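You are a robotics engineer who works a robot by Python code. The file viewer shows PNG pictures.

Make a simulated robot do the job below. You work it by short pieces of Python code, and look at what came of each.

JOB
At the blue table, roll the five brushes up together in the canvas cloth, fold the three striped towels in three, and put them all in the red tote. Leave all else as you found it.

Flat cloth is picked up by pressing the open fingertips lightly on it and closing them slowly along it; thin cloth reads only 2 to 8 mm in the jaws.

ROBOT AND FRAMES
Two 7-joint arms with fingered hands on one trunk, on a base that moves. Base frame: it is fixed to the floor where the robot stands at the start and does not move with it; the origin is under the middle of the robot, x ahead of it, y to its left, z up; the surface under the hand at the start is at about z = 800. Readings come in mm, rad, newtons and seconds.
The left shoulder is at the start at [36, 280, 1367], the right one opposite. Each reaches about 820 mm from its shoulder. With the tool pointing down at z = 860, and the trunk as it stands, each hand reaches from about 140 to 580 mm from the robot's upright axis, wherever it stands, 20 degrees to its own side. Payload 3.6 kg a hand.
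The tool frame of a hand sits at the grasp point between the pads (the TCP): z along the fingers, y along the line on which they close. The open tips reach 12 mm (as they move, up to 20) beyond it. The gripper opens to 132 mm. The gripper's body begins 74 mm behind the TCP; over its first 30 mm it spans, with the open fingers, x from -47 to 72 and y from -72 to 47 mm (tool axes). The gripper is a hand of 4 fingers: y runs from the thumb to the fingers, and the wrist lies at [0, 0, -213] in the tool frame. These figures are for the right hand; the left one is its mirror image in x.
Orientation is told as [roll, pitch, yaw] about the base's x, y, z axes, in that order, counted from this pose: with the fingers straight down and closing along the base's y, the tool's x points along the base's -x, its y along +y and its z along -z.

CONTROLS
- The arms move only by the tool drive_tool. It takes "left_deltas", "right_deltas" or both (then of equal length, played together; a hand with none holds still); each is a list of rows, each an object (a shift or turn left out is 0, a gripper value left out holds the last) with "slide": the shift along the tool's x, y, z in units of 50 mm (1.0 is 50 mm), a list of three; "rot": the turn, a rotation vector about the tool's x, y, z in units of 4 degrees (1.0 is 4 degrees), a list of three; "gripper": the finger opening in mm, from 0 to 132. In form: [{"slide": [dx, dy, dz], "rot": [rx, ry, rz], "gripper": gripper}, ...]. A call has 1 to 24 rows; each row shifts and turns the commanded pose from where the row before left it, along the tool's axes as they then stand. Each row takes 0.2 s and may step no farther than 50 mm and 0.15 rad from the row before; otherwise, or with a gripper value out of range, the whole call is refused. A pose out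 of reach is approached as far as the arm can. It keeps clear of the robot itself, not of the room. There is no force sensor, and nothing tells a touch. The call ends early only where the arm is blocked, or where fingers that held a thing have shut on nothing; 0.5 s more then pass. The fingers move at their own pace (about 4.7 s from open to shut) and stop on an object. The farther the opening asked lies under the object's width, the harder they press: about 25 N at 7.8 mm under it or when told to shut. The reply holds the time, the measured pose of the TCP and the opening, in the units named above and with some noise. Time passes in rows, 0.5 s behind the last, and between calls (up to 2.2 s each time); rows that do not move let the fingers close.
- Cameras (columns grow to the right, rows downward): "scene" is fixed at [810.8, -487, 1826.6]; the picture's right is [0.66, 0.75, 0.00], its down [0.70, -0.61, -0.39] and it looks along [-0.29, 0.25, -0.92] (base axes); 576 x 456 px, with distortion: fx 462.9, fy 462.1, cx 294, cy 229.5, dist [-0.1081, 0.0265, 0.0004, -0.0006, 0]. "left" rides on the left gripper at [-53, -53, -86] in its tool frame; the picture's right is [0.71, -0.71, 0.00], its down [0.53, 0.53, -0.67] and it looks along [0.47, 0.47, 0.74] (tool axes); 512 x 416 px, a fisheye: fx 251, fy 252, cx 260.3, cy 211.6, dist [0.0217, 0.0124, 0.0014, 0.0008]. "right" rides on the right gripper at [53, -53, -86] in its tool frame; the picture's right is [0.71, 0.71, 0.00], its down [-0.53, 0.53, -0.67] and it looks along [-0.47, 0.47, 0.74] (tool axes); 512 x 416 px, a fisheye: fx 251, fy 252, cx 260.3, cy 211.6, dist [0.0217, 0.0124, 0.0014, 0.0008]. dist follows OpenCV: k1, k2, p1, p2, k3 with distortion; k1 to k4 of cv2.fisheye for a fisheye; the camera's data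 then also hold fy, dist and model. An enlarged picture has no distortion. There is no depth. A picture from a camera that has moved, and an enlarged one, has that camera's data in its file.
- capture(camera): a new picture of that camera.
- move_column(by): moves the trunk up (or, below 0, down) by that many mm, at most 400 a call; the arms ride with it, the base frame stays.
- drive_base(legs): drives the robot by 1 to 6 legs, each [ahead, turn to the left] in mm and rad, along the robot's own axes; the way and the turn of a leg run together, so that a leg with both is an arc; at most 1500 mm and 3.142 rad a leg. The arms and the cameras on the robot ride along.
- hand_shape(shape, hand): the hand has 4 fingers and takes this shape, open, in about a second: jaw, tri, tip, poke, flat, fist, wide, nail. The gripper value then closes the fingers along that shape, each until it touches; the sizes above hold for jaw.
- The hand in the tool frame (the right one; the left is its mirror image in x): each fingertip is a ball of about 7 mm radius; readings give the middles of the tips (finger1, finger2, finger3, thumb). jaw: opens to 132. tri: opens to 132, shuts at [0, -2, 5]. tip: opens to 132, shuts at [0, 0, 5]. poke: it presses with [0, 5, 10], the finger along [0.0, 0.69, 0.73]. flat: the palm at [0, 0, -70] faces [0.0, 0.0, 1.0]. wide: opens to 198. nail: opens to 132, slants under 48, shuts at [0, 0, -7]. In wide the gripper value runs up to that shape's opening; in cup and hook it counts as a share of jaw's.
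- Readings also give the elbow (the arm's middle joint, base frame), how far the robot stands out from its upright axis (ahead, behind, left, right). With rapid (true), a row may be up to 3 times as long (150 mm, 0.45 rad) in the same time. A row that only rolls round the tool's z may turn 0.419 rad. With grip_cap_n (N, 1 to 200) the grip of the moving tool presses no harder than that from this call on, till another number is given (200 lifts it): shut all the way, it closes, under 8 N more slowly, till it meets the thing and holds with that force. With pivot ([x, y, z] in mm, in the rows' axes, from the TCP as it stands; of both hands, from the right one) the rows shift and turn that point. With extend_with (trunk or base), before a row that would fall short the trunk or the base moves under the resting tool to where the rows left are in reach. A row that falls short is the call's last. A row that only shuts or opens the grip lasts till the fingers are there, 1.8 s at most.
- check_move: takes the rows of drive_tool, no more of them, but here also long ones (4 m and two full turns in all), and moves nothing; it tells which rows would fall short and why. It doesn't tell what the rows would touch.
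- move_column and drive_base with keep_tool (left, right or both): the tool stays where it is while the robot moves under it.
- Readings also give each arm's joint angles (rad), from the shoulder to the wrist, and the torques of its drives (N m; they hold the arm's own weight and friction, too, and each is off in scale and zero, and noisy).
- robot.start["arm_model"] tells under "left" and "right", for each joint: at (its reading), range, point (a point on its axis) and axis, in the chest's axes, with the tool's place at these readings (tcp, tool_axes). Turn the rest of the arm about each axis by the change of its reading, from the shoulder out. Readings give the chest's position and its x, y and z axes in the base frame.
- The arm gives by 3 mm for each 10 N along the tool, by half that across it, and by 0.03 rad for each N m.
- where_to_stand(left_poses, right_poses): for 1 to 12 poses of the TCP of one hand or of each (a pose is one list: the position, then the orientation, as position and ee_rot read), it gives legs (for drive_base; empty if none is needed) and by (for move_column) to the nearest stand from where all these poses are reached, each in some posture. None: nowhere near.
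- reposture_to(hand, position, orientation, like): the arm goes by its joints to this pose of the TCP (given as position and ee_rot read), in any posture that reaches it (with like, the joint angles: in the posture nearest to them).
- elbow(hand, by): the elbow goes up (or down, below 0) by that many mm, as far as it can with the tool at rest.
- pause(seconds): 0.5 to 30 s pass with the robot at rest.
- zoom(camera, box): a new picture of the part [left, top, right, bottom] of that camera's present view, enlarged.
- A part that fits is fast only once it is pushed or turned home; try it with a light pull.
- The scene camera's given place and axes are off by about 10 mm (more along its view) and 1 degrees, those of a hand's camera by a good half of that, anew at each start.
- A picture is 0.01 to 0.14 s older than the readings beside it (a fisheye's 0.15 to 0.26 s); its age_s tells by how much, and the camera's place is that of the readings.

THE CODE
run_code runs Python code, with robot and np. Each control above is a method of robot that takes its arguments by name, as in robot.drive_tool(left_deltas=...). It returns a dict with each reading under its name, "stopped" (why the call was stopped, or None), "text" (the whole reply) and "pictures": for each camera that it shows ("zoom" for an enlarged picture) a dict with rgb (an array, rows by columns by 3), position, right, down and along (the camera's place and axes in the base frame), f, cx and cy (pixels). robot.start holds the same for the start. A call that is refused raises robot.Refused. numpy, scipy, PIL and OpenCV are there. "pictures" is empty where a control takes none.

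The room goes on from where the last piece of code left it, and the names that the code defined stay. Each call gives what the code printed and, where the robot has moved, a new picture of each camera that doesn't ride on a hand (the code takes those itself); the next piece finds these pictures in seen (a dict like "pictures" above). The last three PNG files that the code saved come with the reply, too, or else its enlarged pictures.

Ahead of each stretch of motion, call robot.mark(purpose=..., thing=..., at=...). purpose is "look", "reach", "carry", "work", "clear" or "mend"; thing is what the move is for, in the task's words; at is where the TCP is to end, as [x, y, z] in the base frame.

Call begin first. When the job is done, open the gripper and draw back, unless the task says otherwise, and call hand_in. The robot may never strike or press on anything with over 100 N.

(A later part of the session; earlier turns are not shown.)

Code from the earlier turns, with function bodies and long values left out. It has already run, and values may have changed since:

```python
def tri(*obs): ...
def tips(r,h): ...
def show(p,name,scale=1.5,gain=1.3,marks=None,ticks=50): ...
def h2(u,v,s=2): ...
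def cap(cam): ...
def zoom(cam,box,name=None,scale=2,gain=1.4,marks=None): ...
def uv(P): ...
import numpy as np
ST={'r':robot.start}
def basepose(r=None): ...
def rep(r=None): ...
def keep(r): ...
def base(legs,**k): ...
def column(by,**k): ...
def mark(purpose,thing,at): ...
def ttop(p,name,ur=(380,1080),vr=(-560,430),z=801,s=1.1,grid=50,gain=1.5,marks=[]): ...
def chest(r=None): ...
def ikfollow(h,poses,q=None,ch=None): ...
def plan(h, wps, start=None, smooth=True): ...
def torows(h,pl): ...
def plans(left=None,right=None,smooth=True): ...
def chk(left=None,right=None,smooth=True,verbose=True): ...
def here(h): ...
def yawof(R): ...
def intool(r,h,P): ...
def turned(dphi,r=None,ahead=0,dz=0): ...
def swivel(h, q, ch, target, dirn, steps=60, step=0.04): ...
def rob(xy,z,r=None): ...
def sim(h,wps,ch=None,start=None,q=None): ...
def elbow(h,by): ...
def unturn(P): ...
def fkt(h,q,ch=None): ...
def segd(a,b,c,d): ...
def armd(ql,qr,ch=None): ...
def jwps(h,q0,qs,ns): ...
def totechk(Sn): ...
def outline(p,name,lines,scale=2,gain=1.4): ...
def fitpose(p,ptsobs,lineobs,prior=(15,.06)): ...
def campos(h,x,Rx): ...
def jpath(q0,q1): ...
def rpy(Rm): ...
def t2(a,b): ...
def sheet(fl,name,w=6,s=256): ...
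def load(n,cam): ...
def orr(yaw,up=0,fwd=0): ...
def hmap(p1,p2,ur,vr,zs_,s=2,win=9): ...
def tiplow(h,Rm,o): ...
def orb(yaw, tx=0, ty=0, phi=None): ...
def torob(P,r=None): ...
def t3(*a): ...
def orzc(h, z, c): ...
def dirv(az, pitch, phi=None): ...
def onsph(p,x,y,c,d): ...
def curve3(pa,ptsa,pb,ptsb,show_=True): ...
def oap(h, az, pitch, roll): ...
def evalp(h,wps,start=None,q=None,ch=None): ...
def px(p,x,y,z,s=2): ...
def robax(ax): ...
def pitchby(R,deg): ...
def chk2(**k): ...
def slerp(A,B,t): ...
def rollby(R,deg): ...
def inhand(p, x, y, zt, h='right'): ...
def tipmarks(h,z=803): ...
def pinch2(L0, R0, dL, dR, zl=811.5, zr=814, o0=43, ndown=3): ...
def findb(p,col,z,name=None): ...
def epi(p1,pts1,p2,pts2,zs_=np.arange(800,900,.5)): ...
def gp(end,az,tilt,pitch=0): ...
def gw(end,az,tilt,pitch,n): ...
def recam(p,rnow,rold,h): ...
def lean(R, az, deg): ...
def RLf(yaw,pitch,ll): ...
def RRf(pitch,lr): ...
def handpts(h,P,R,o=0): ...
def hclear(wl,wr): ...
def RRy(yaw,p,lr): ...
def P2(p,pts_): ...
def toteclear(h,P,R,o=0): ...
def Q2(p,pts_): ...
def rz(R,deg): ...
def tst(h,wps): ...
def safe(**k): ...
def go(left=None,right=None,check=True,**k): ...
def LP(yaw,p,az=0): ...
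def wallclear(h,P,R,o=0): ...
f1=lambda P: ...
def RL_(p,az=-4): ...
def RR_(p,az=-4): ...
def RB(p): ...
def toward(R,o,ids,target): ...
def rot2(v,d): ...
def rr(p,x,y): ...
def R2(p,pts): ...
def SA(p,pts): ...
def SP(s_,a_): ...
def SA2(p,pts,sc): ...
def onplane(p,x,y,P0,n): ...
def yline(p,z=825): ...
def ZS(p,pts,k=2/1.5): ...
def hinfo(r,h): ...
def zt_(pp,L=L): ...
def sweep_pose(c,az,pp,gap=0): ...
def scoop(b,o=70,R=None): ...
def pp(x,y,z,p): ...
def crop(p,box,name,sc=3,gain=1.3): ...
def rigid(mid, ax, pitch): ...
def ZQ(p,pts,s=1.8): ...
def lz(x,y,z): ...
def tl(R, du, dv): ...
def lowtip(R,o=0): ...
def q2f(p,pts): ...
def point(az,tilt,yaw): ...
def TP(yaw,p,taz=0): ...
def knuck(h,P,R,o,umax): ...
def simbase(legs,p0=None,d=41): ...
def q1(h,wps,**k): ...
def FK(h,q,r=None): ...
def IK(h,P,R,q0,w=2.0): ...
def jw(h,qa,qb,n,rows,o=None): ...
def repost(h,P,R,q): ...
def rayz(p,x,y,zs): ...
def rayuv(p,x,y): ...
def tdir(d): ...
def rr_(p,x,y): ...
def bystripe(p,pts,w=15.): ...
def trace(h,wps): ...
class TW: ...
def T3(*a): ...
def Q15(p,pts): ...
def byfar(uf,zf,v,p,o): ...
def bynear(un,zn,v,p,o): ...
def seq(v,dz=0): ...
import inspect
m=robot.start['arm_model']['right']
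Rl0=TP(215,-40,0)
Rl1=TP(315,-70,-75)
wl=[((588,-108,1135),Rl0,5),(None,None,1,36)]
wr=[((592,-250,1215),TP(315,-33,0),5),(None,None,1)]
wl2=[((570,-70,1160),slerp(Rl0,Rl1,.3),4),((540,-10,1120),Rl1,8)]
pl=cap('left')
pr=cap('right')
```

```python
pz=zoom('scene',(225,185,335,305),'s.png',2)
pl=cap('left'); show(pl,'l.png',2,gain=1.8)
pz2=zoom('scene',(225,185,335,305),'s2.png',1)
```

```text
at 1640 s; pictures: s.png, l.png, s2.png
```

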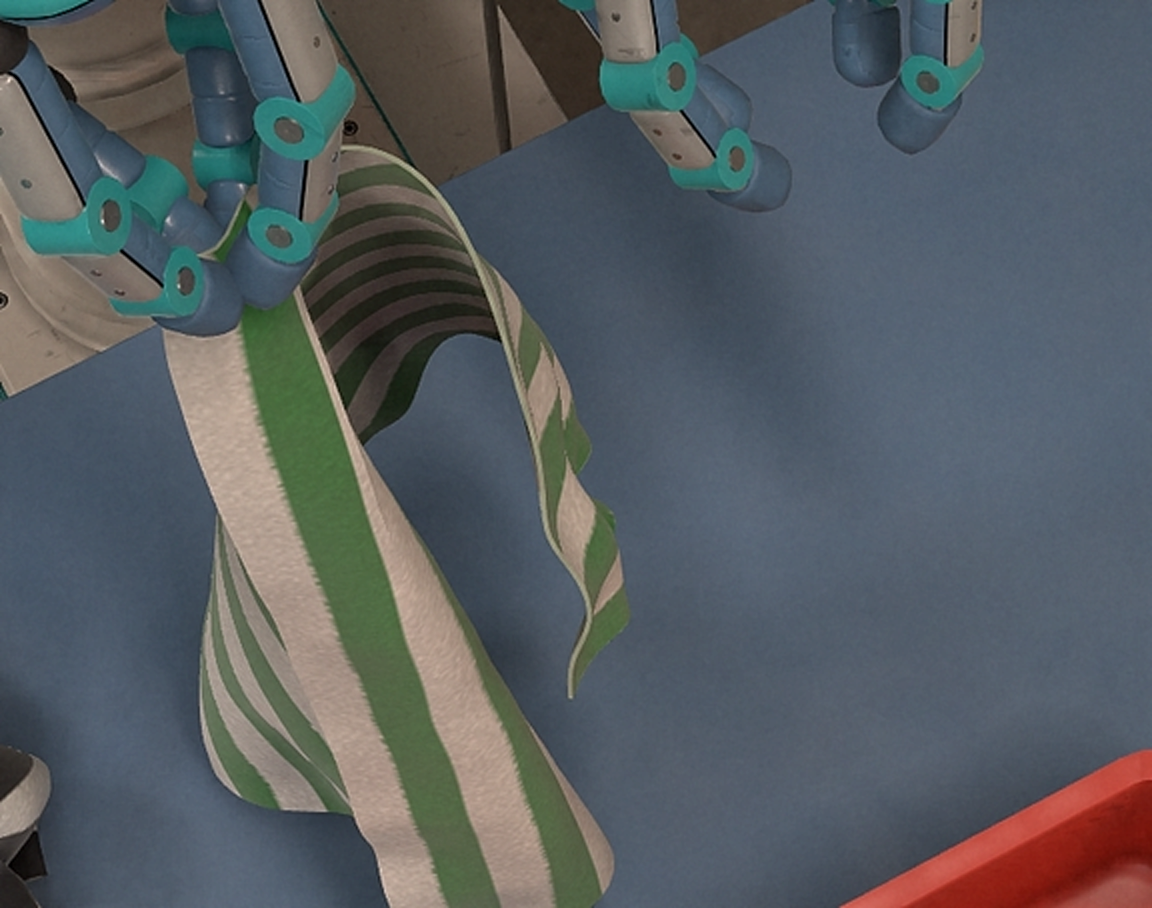

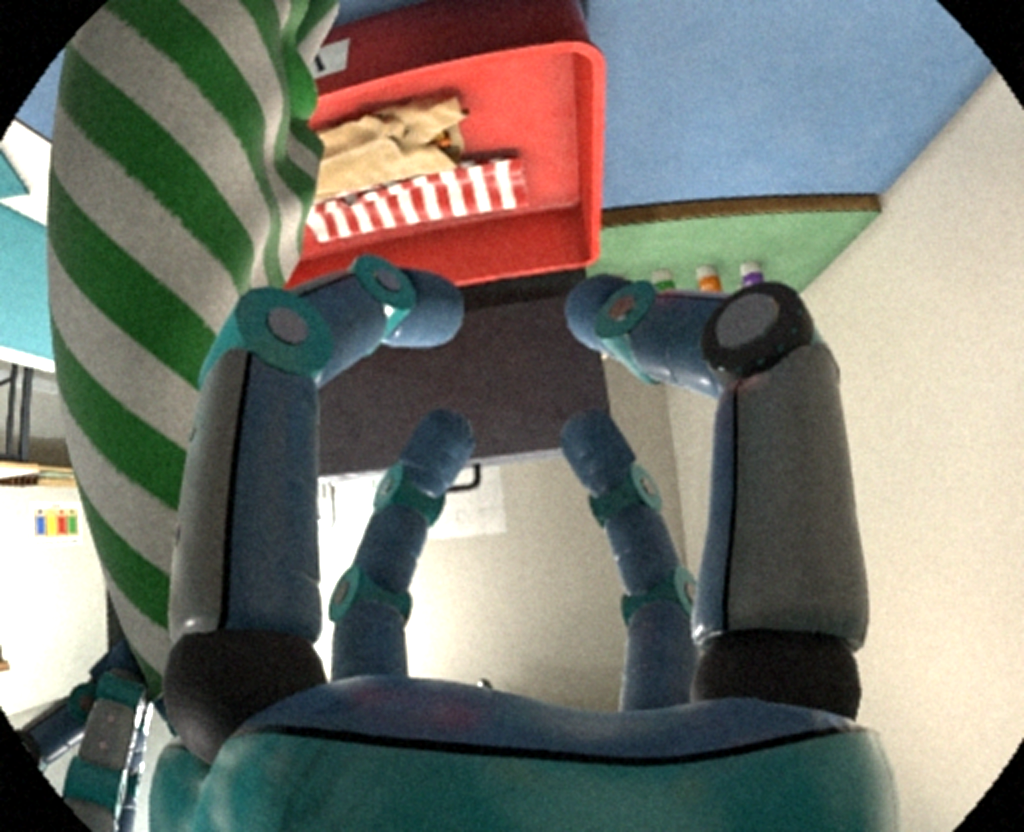

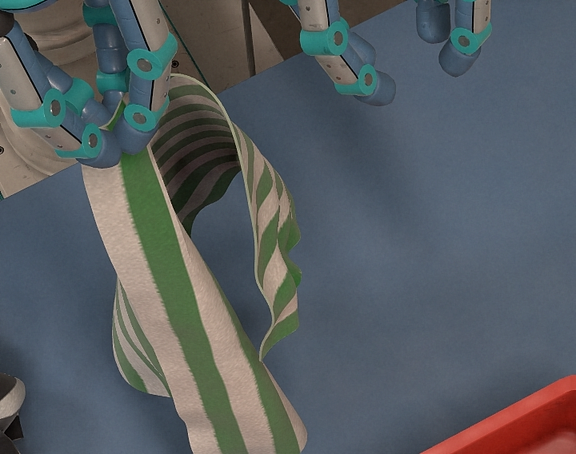

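```python
t3((pz,572,697),(pl,287,287))
t3((pz,628,622),(pl,320,150))
t3((pz,615,520),(pl,316,100))
for z in (980,1000,1020,1040,1060): print(z,Q2(pz,[(572,697,z),(548,535,z),(500,320,z)]))
pzl=zoom('left',(80,0,220,170),'l.png',2,gain=1.8)
```

```text
uv [ 663. -214. 1055.] rob [ 565.  -37. 1055.] [1.0, 1.0]
uv [ 638. -186. 1004.] rob [ 541.   -9. 1004.] [0.6, 0.6]
uv [ 612. -175. 1002.] rob [ 515.    1. 1002.] [0.1, 0.1]
980 [(642, -204), (600, -189), (540, -172)]
1000 [(648, -207), (607, -192), (548, -175)]
1020 [(653, -209), (613, -194), (556, -178)]
1040 [(659, -211), (620, -197), (564, -181)]
1060 [(665, -214), (627, -200), (572, -184)]
at 1642 s; pictures: l.png
```

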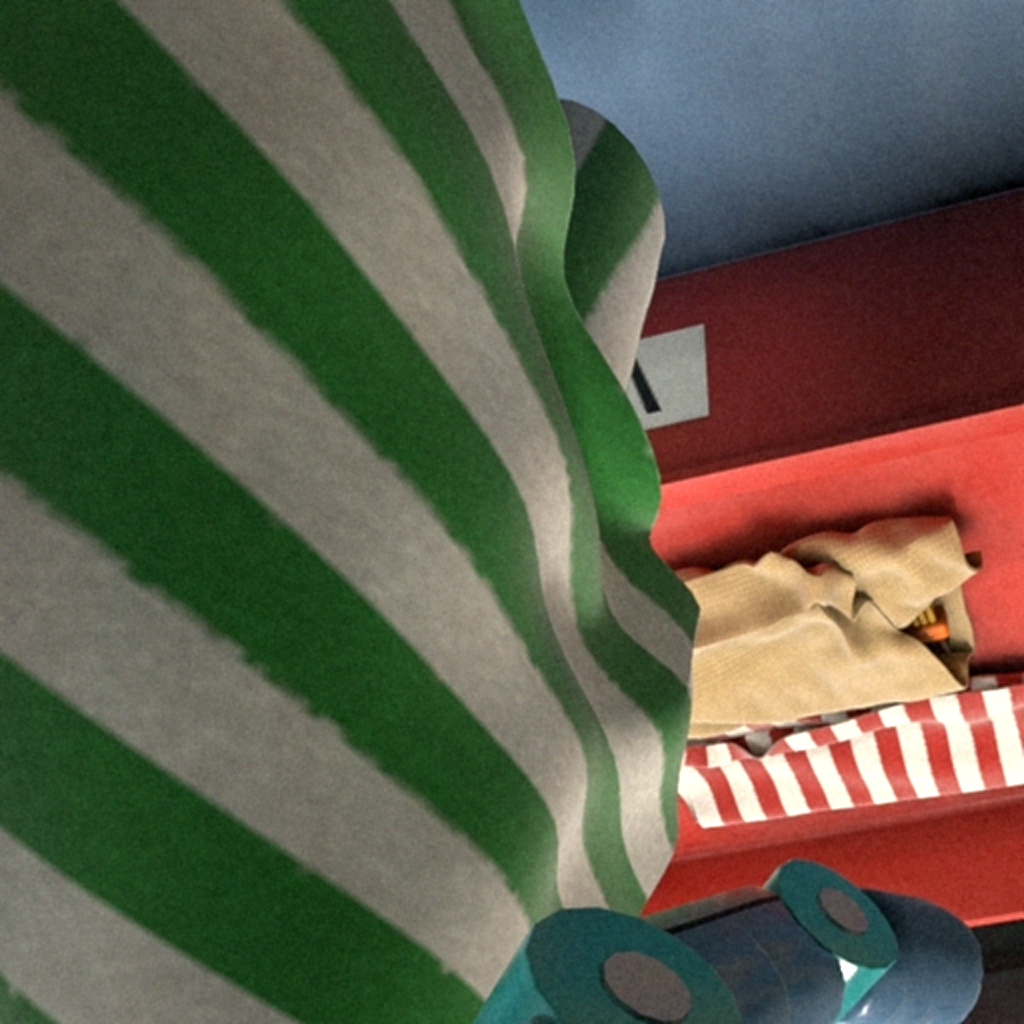

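```python
Rl1=TP(315,-68,-60)
wl=[((565,-70,1150),slerp(Rl0,Rl1,.33),5),((500,-50,1110),Rl1,10)]
wr=[((590,-250,1222),TP(345,-33,5),5),((585,-250,1228),TP(40,-33,15),10)]
trace('left',wl);trace('right',wr);tst('left',wl);tst('right',wr)
print(hclear([(a[0],a[1]) for a in wl],[(a[0],a[1]) for a in wr]))
print(robot.start['arm_model']['right']['range'])
```

```text
left (565, -70, 1150) q [ 0.92  0.65 -0.65  2.16  0.82 -1.63  0.51] elb [ 381.  240. 1173.]
left (500, -50, 1110) q [ 0.2   0.62 -0.25  2.29  1.13 -1.01  0.5 ] elb [ 204.  277. 1047.]
vmax 282 err 0.0
right (590, -250, 1222) q [ 1.43  0.62 -0.92  1.89  1.06 -1.78  0.  ] elb [ 441. -533. 1311.]
right (585, -250, 1228) q [ 1.51  0.74 -1.02  1.94  1.19 -1.58 -1.07] elb [ 432. -559. 1343.]
vmax -520 err 0.0
left q [ 0.2   0.62 -0.25  2.29  1.13 -1.01  0.5 ] elbow vmax 282 zmin 1047 rob [ 108.  455. 1047.] err 0.0 ['every row is in reach']
right q [ 1.51  0.74 -1.02  1.94  1.19 -1.58 -1.07] elbow vmax -520 zmin 1291 rob [ 333. -382. 1343.] err 0.0 ['every row is in reach']
[97, 174]
[[-1.15192, 2.96706], [-0.40143, 2.56563], [-2.56563, 2.56563], [0.03491, 2.51327], [-2.86234, 2.86234], [-2.00713, 2.00713], [-3.00197, 3.00197]]
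at 1642 s; pictures: scene
```

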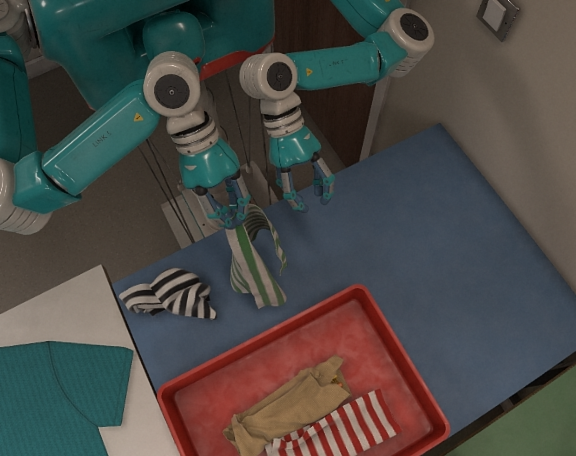

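```python
mark('reach','green striped towel',(520,-200,1050))
go(left=wl,right=wr)
```

```text
t 1645.4 stopped None base [  97.2 -178.     0.1] chest [  97. -177. 1292.] out [510.0, 250.0, 520.0, 450.0]
  left [ 499.4  -49.3 1110.3] err [-0.6  0.7  0.3] 0.005 open 36.0 elbow [ 204.  276. 1046.] q [ 0.2   0.61 -0.24  2.3   1.13 -1.03  0.51]
  right [ 585.6 -250.2 1228.2] err [ 0.6 -0.2  0.2] 0.004 open 0.0 elbow [ 428. -562. 1359.] q [ 1.57  0.78 -1.08  1.94  1.23 -1.53 -1.05]
at 1645 s; pictures: scene
```

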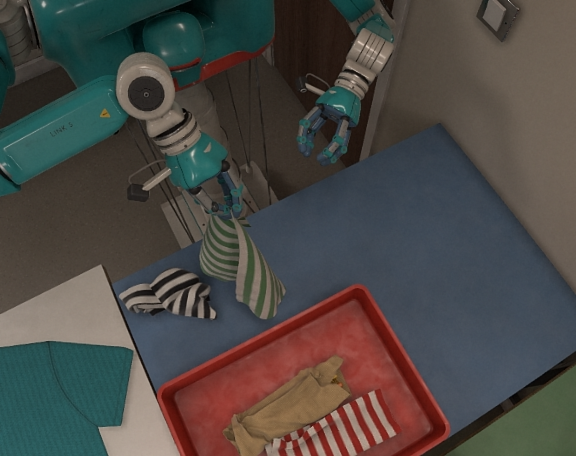

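```python
pl=cap('left'); pz=zoom('scene',(190,150,350,310),'s.png',2); show(pl,'l.png',2,gain=1.6)
```

```text
at 1646 s; pictures: s.png, l.png
```

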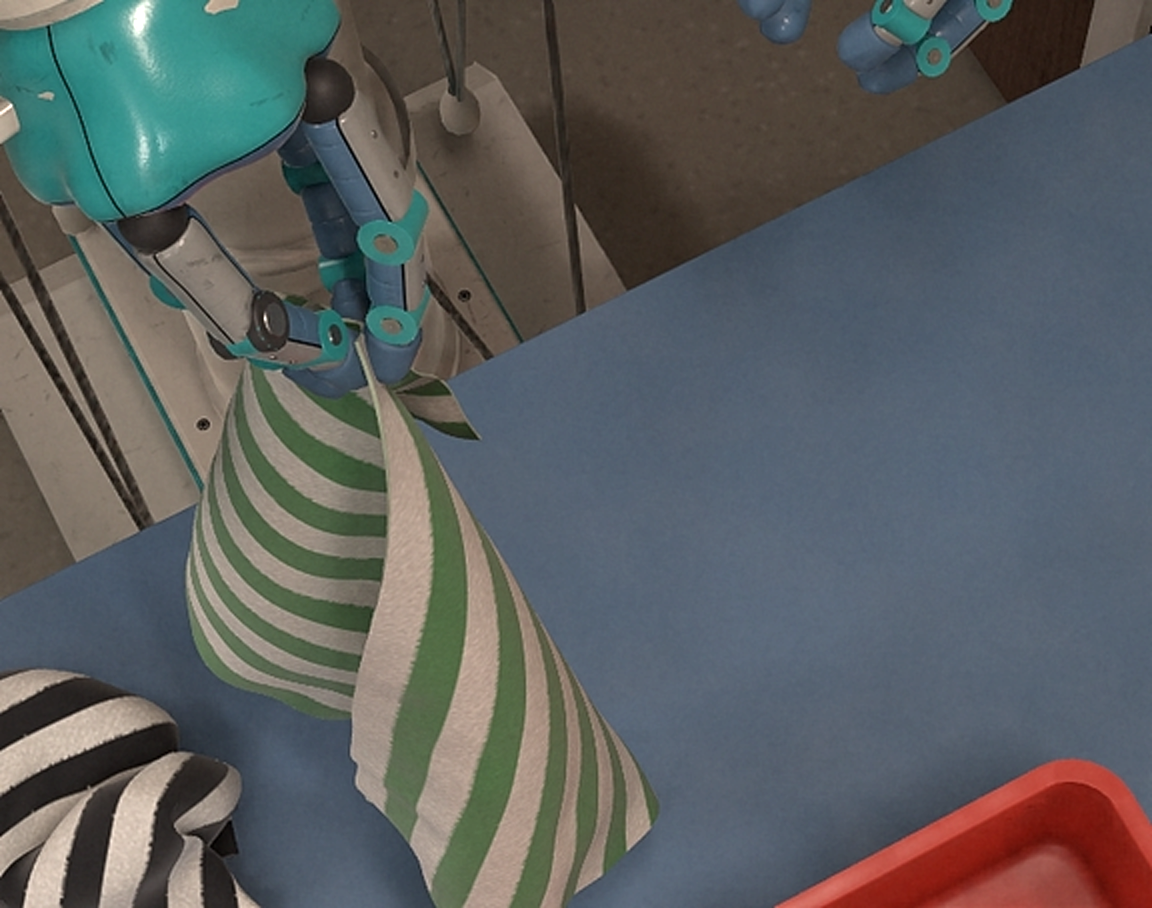

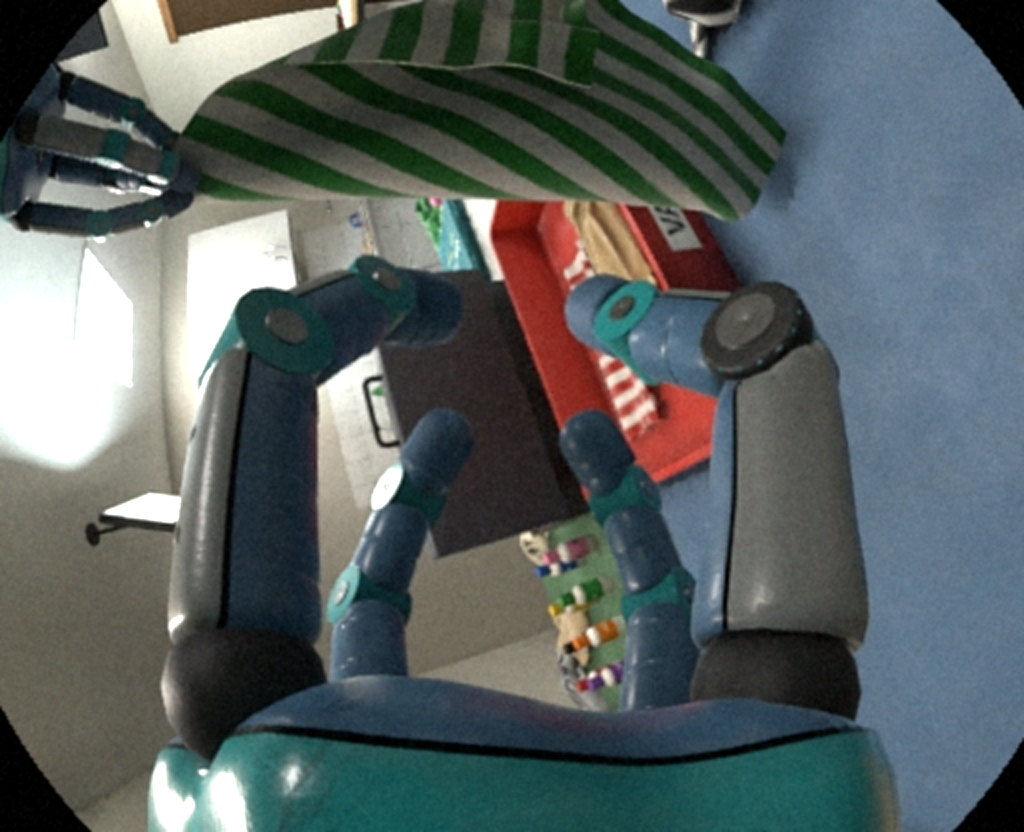

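```python
pl=cap('left'); pz=zoom('scene',(220,190,280,240),'s.png',2); pzl=zoom('left',(170,0,330,110),'l.png',2,gain=1.8); pr=cap('right'); show(pr,'r.png',2,gain=1.6)
```

```text
at 1651 s; pictures: s.png, l.png, r.png
```

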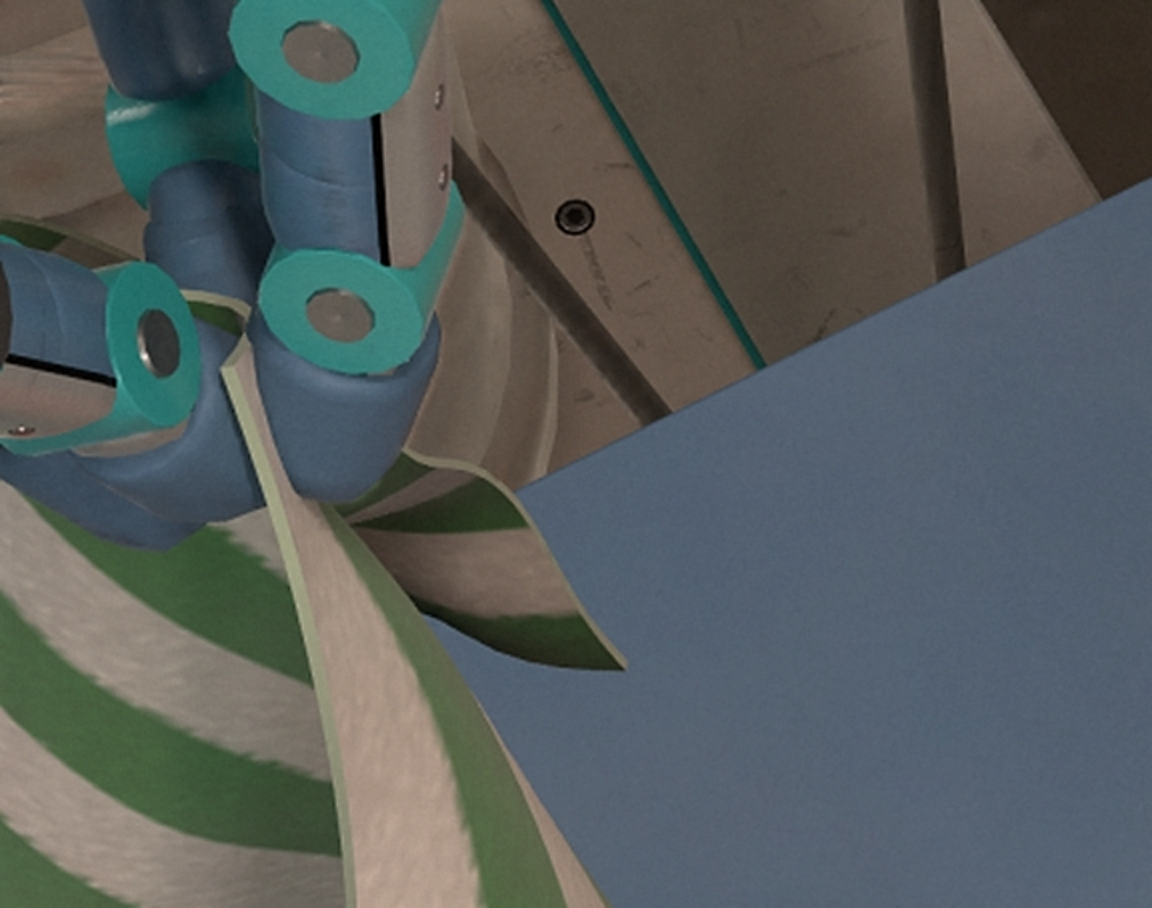

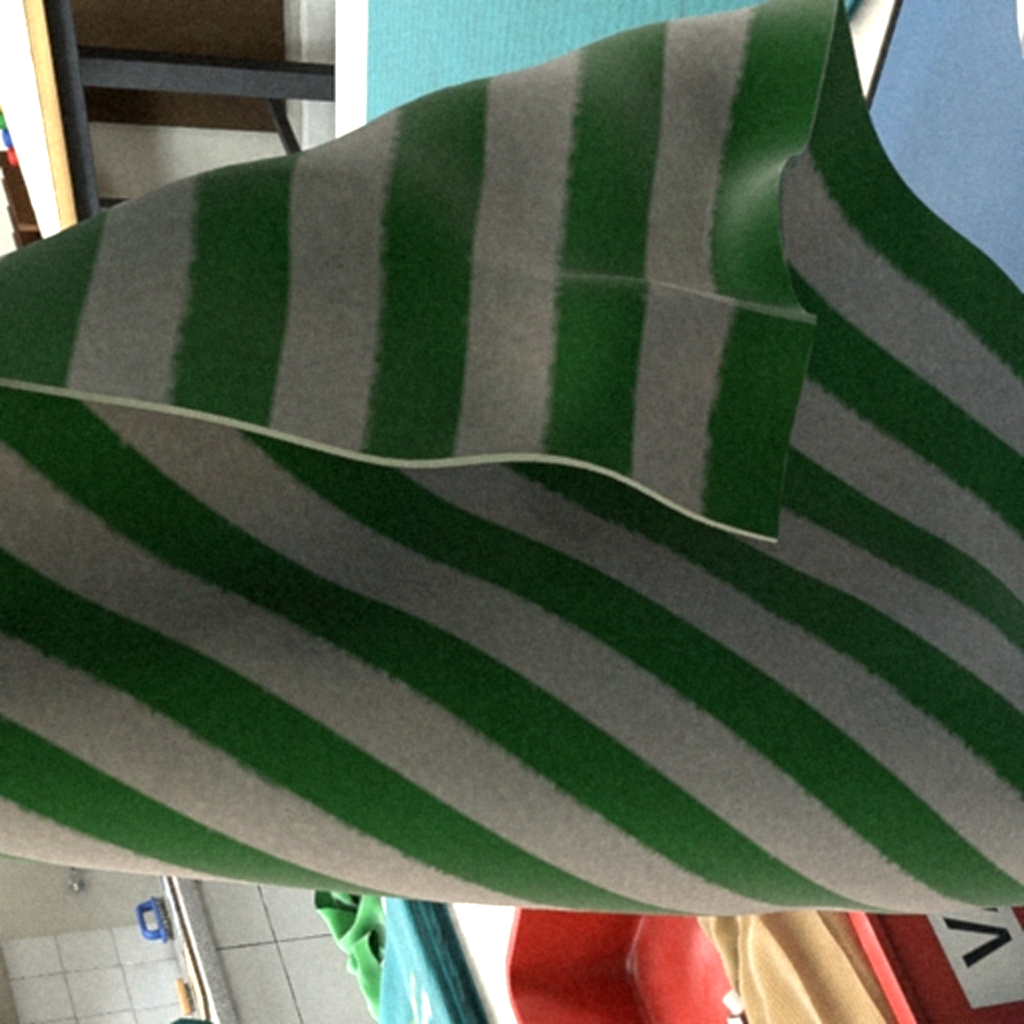

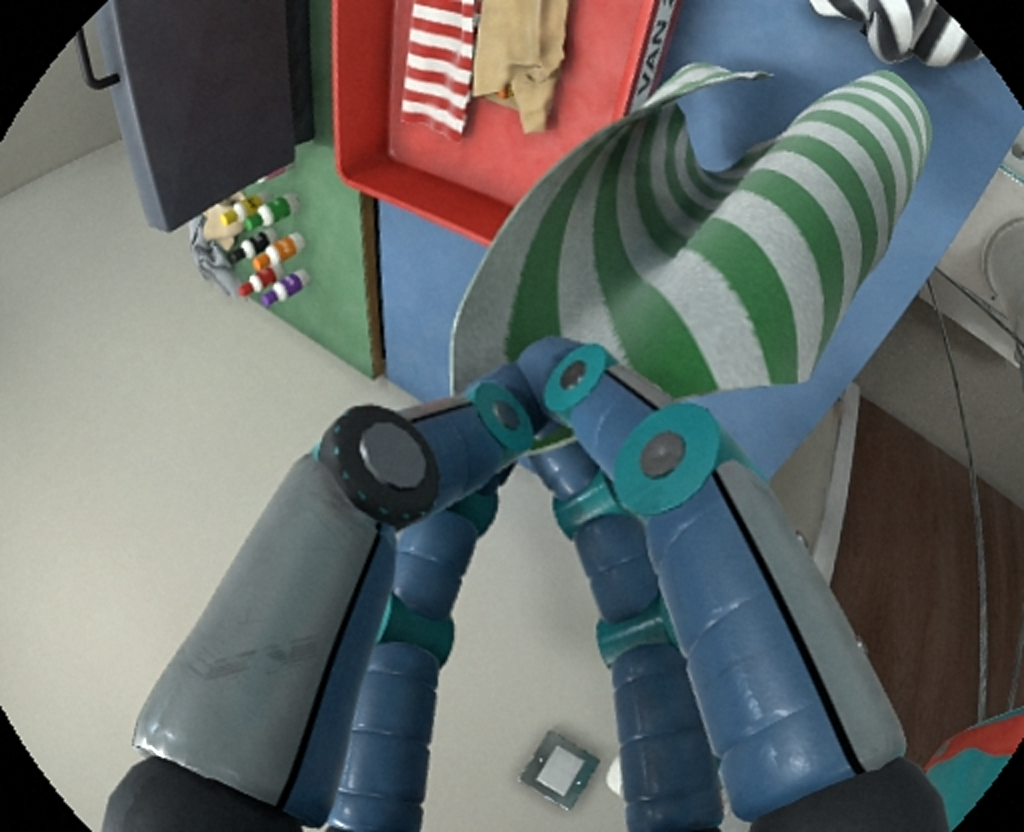

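```python
for a,b in (((626,668),(777,541)),((583,614),(703,517)),((530,527),(632,480)),((487,475),(545,458)),((440,462),(455,460))):
    t3((pz,*a),(pzl,*b))
print()
for a in ((540,665),(500,652),(470,636),(430,616)):
    for b in ((787,470),(795,430),(805,370),(813,320)):
        o=tri((pz,)+tuple(h2(*a)),(pzl,)+tuple(h2(*b))); print(a,b,np.round(uv(o[0])),o[1])
o_,ds=bystripe(pzl,[(777,541),(703,517),(632,480),(545,458),(455,460),(362,455),(270,432),(172,408)],14.6)
for d in ds: print(np.round(uv(o_+d*235)))
```

```text
uv [ 535. -205. 1010.] rob [ 438.  -28. 1010.] [0.9, 0.9]
uv [ 533. -208. 1024.] rob [ 436.  -31. 1024.] [0.6, 0.6]
uv [ 528. -210. 1038.] rob [ 431.  -33. 1038.] [0.9, 0.9]
uv [ 527. -213. 1052.] rob [ 429.  -36. 1052.] [0.6, 0.6]
uv [ 529. -218. 1066.] rob [ 432.  -41. 1066.] [0.9, 0.9]

(540, 665) (787, 470) [ 529. -213. 1007.] [0.7, 0.7]
(540, 665) (795, 430) [ 526. -214. 1006.] [1.7, 1.7]
(540, 665) (805, 370) [ 523. -216. 1004.] [5.2, 5.2]
(540, 665) (813, 320) [ 519. -217. 1002.] [8.1, 8.1]
(500, 652) (787, 470) [ 528. -214. 1008.] [3.0, 3.0]
(500, 652) (795, 430) [ 525. -216. 1006.] [0.6, 0.6]
(500, 652) (805, 370) [ 521. -217. 1004.] [3.0, 3.0]
(500, 652) (813, 320) [ 518. -219. 1003.] [5.8, 5.8]
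(470, 636) (787, 470) [ 526. -215. 1008.] [4.8, 4.8]
(470, 636) (795, 430) [ 524. -217. 1007.] [2.4, 2.4]
(470, 636) (805, 370) [ 520. -218. 1005.] [1.1, 1.1]
(470, 636) (813, 320) [ 517. -220. 1003.] [3.9, 3.9]
(430, 616) (787, 470) [ 524. -217. 1009.] [7.2, 7.2]
(430, 616) (795, 430) [ 522. -218. 1007.] [4.8, 4.8]
(430, 616) (805, 370) [ 518. -220. 1005.] [1.3, 1.3]
(430, 616) (813, 320) [ 515. -221. 1004.] [1.5, 1.5]
dist [286. 288. 255. 253. 248. 258. 252.]
[ 547.  -66. 1025.]
[ 549.  -72. 1035.]
[ 549.  -78. 1045.]
[ 550.  -84. 1057.]
[ 553.  -87. 1070.]
[ 556.  -90. 1084.]
[ 555.  -94. 1096.]
[ 555.  -98. 1109.]
at 1651 s; pictures: none, as the robot has not moved
```

```python
Rl2=TP(315,-78,-82)
wl=[((498,-165,1043),Rl2,9)]
wr=[((585,-220,1228),TP(40,-33,57),9)]
trace('left',wl);trace('right',wr);tst('left',wl);tst('right',wr)
print(hclear([(a[0],a[1]) for a in wl],[(a[0],a[1]) for a in wr]))
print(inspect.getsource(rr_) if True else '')
```

```text
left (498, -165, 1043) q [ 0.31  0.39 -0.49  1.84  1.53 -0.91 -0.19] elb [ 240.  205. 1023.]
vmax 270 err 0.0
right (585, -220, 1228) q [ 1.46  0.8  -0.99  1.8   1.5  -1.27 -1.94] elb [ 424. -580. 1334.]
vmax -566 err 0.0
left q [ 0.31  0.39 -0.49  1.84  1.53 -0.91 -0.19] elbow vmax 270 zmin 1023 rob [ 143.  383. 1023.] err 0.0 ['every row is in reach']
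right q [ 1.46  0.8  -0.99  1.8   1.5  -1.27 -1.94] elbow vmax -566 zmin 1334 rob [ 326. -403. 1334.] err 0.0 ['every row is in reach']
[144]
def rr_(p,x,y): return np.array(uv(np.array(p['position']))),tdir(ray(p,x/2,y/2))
at 1651 s; pictures: scene
```

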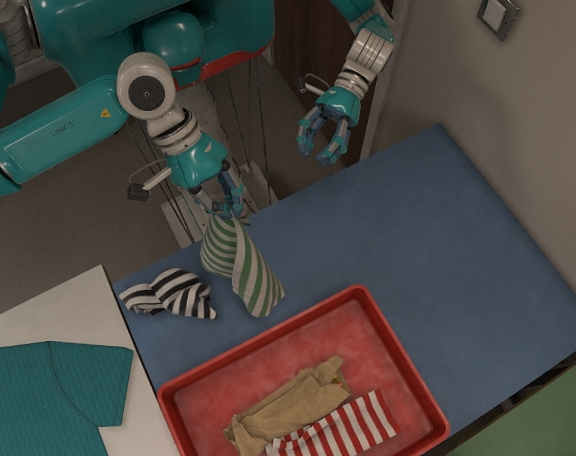

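```python
go(left=wl,right=wr)
```

```text
t 1653.2 stopped None base [  97.2 -178.     0.1] chest [  97. -177. 1292.] out [540.0, 250.0, 450.0, 470.0]
  left [ 497.2 -164.6 1042.6] err [-0.8  0.4 -0.4] 0.003 open 36.0 elbow [ 238.  206. 1023.] q [ 0.31  0.39 -0.49  1.85  1.53 -0.91 -0.18]
  right [ 585.7 -219.9 1228.2] err [0.7 0.1 0.2] 0.007 open 0.0 elbow [ 424. -579. 1333.] q [ 1.46  0.8  -0.98  1.8   1.5  -1.28 -1.94]
at 1653 s; pictures: scene
```

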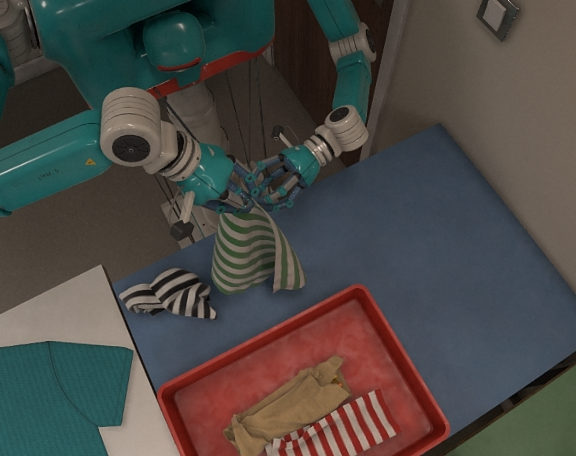

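```python
pl=cap('left'); pz=zoom('scene',(200,180,300,270),'s.png',2); show(pl,'l.png',2,gain=1.6); pr=cap('right'); show(pr,'r.png',2,gain=1.6)
```

```text
at 1656 s; pictures: s.png, l.png, r.png
```

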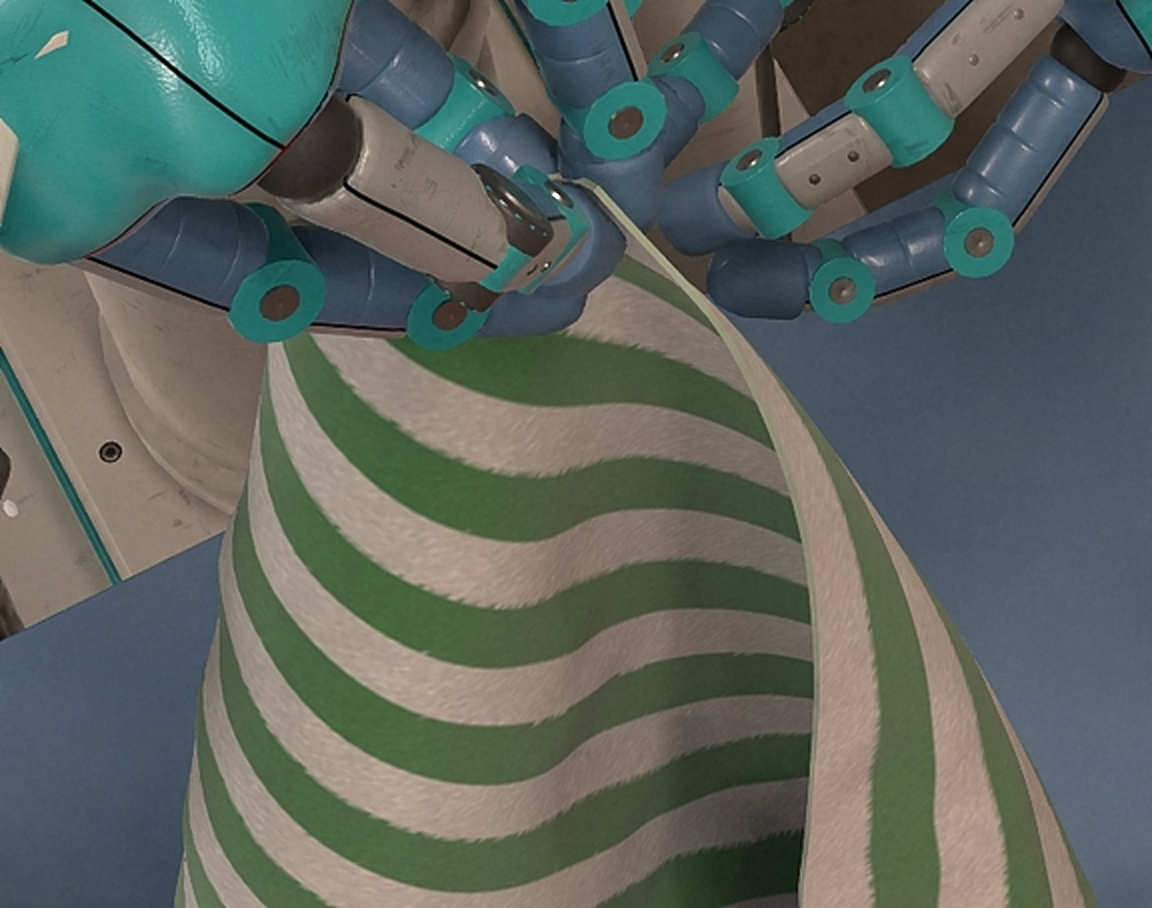

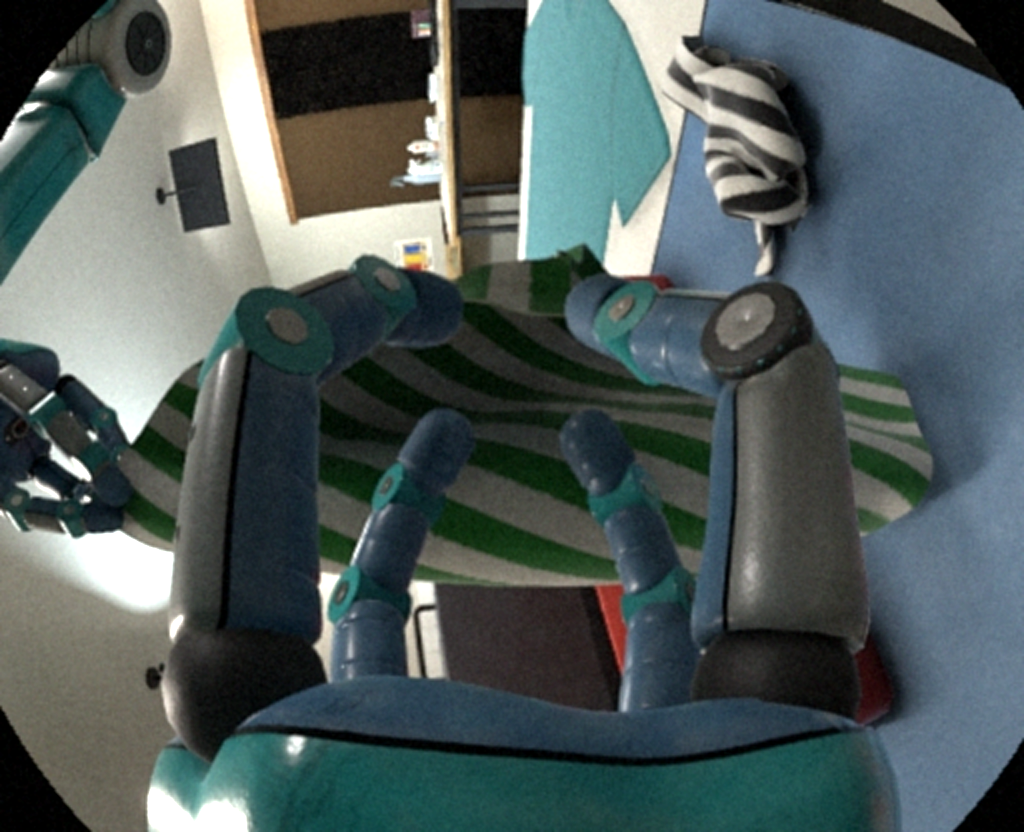

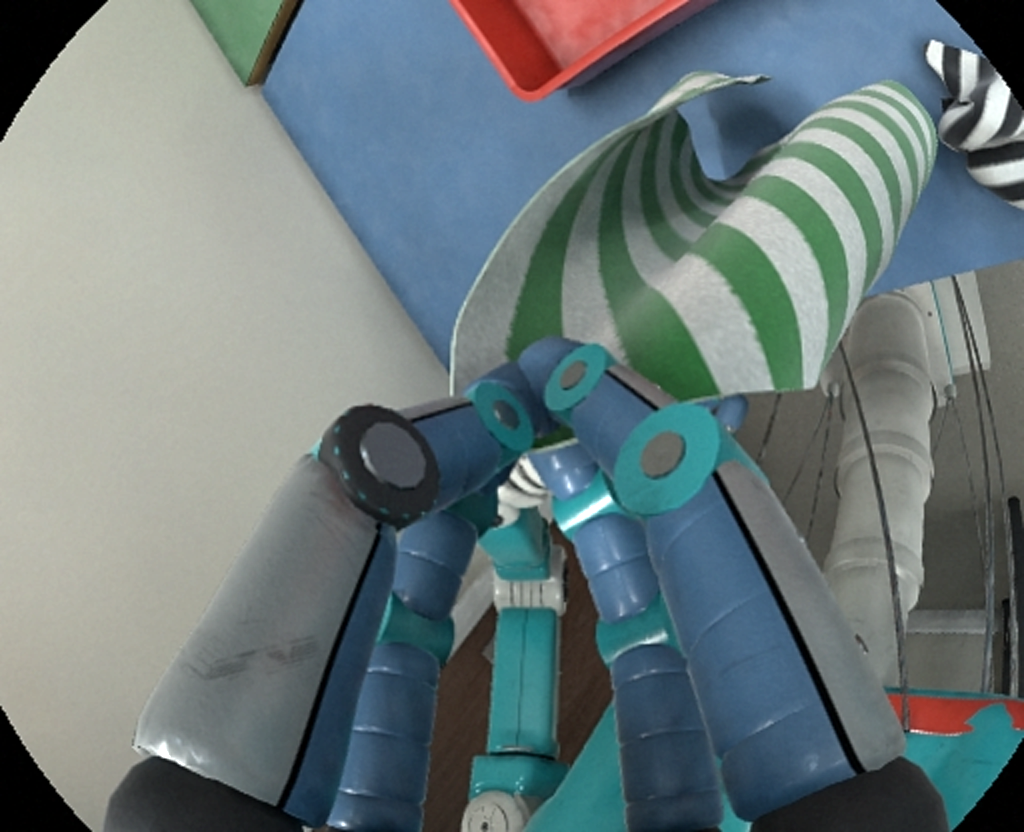

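```python
pzl=zoom('left',(205,105,325,215),'l.png',2,gain=2.2)
```

```text
at 1658 s; pictures: l.png
```

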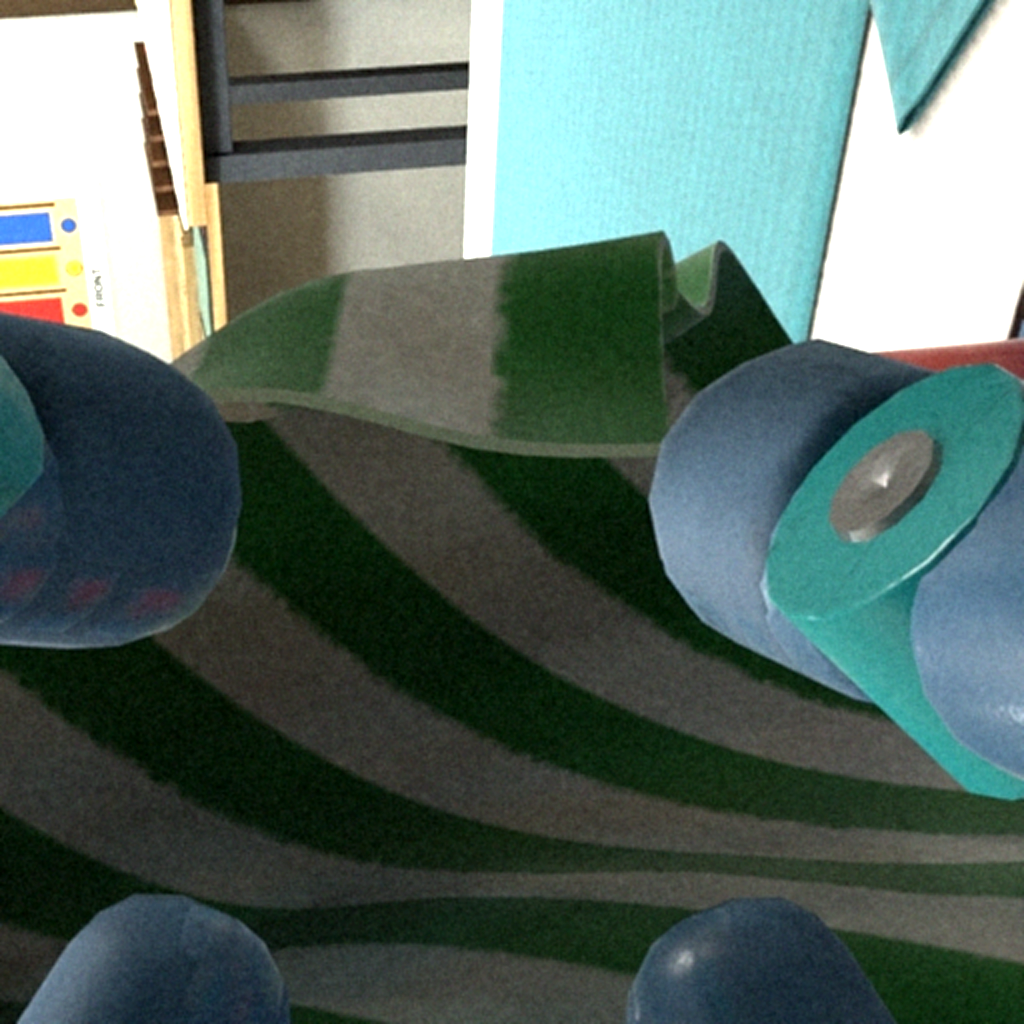

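```python
o_,ds=bystripe(pzl,[(668,450),(492,443),(320,402),(195,397)],14.6)
print(np.round(o_))
for D in (150,160,170):
    print(D,[np.round(o_+d*D).tolist() for d in ds])
o2,ds2=bystripe(pzl,[(664,234),(505,256),(348,273)],14.6)
for D in (175,185,195):
    print(D,[np.round(o2+d*D).tolist() for d in ds2])
print([np.round(uv(t)) for t in tips(ST['r'],'left')])
```

```text
dist [170. 170. 243.]
[ 419.  -91. 1059.]
150 [[505.0, -206.0, 1017.0], [505.0, -210.0, 1030.0], [503.0, -214.0, 1042.0], [502.0, -215.0, 1051.0]]
160 [[511.0, -214.0, 1015.0], [511.0, -218.0, 1028.0], [509.0, -222.0, 1041.0], [508.0, -223.0, 1050.0]]
170 [[516.0, -222.0, 1012.0], [517.0, -226.0, 1026.0], [514.0, -230.0, 1040.0], [514.0, -232.0, 1050.0]]
dist [193. 194.]
175 [[505.0, -235.0, 1010.0], [507.0, -238.0, 1023.0], [508.0, -239.0, 1036.0]]
185 [[510.0, -243.0, 1007.0], [512.0, -246.0, 1021.0], [513.0, -248.0, 1034.0]]
195 [[515.0, -252.0, 1004.0], [517.0, -254.0, 1019.0], [519.0, -256.0, 1033.0]]
[array([ 481., -176., 1059.]), array([ 516., -171., 1058.]), array([ 515., -163., 1024.]), array([ 480., -167., 1025.])]
at 1658 s; pictures: none, as the robot has not moved
```

```python
Rl3=TP(315,-78,-88)
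mark('reach','green striped towel',(515,-243,1027))
go(left=[((513,-200,1036),Rl3,3),((515,-243,1027),Rl3,4)])
pl=cap('left'); show(pl,'l.png',2,gain=1.8)
```

```text
t 1659.7 stopped None base [  97.2 -178.     0.3] chest [  97. -177. 1292.] out [540.0, 250.0, 390.0, 470.0]
  left [ 514.  -242.2 1025.9] err [-1.   0.8 -1.1] 0.009 open 36.0 elbow [ 284.  146. 1030.] q [ 0.47  0.22 -0.58  1.58  1.54 -0.92 -0.29]
  right [ 585.6 -220.  1228.1] err [0.6 0.  0.1] 0.008 open 0.0 elbow [ 424. -579. 1333.] q [ 1.46  0.8  -0.98  1.8   1.5  -1.28 -1.94]
at 1660 s; pictures: scene, l.png
```

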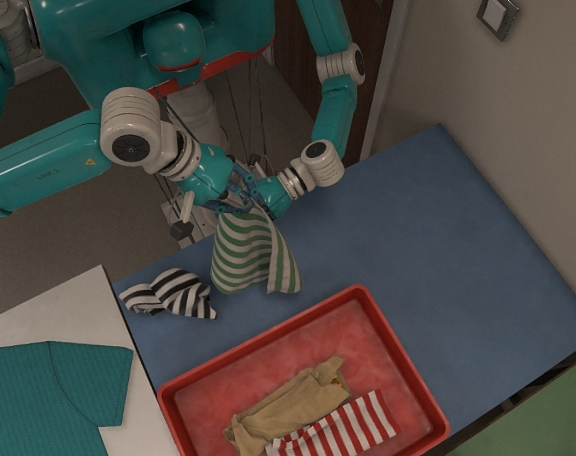

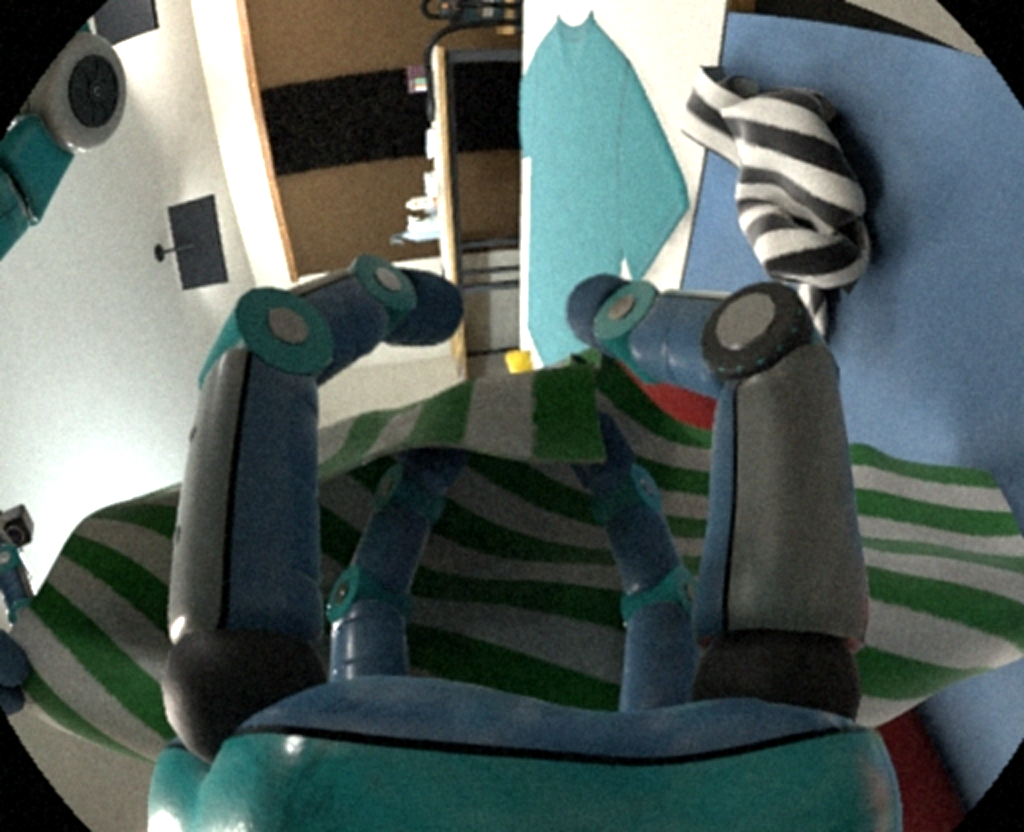

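```python
pzl=zoom('left',(205,150,325,260),'l.png',2,gain=2.2)
o_,ds=bystripe(pl,[(606,460),(533,459),(464,450),(410,448)],14.6)
for D in (100,105,110):
    print(D,[np.round(o_+d*D).tolist() for d in ds])
print([np.round(uv(t)) for t in tips(ST['r'],'left')])
```

```text
dist [101. 105. 136.]
100 [[517.0, -221.0, 1011.0], [518.0, -226.0, 1025.0], [516.0, -229.0, 1039.0], [515.0, -231.0, 1049.0]]
105 [[520.0, -224.0, 1010.0], [521.0, -229.0, 1024.0], [520.0, -233.0, 1038.0], [518.0, -234.0, 1049.0]]
110 [[524.0, -228.0, 1008.0], [525.0, -232.0, 1024.0], [523.0, -236.0, 1038.0], [522.0, -238.0, 1050.0]]
[array([ 497., -252., 1042.]), array([ 532., -250., 1042.]), array([ 531., -242., 1008.]), array([ 497., -243., 1008.])]
at 1660 s; pictures: l.png
```

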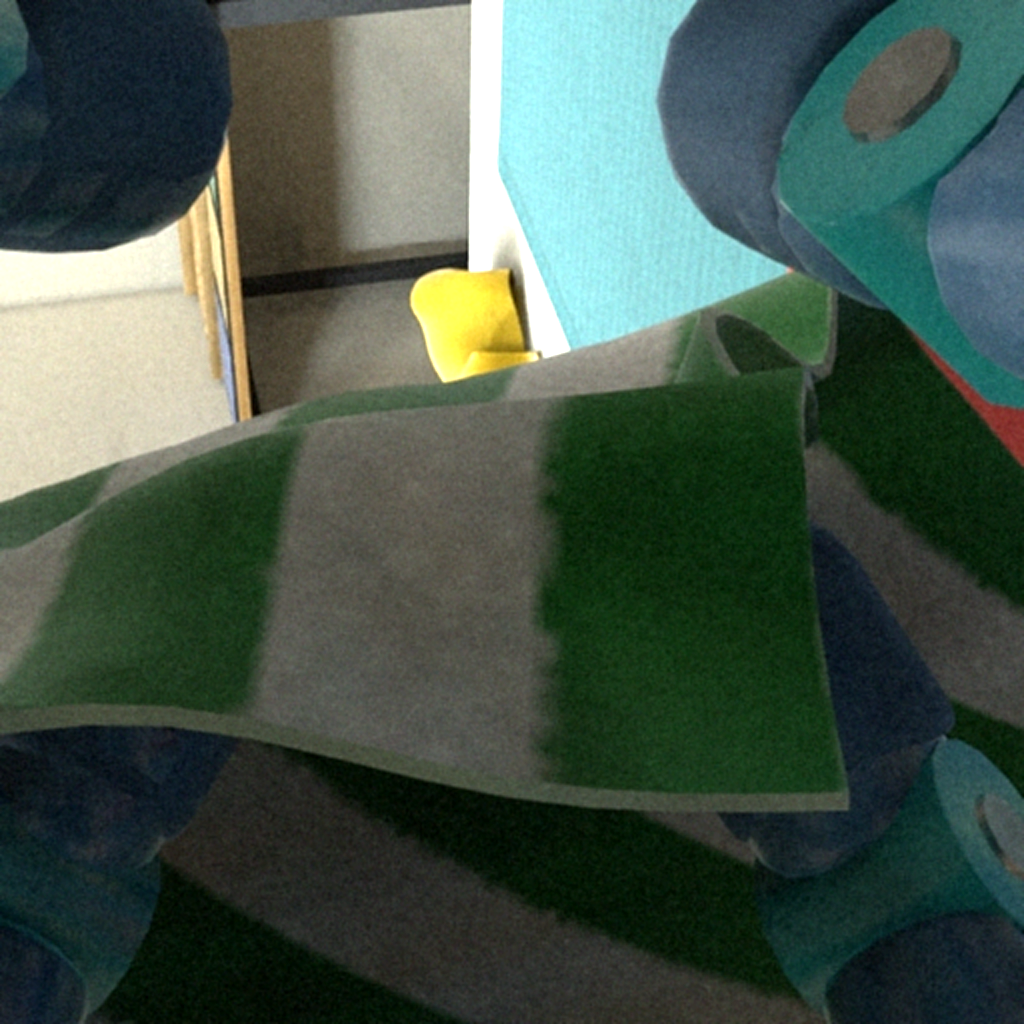

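```python
go(left=[((517,-244,1030),None,1,20),(None,None,1,0)],grip_cap_n=14)
pl=cap('left'); show(pl,'l.png',2,gain=1.8)
```

```text
t 1662.8 stopped None base [  97.2 -178.     0.3] chest [  97. -177. 1292.] out [540.0, 250.0, 390.0, 470.0]
  left [ 516.8 -243.4 1029. ] err [-0.2  0.6 -1. ] 0.009 open 0.0 elbow [ 286.  145. 1032.] q [ 0.48  0.22 -0.58  1.58  1.54 -0.92 -0.28]
  right [ 585.5 -220.  1228. ] err [ 0.5 -0.   0. ] 0.008 open 0.0 elbow [ 424. -579. 1333.] q [ 1.46  0.8  -0.98  1.8   1.5  -1.28 -1.94]
at 1663 s; pictures: scene, l.png
```

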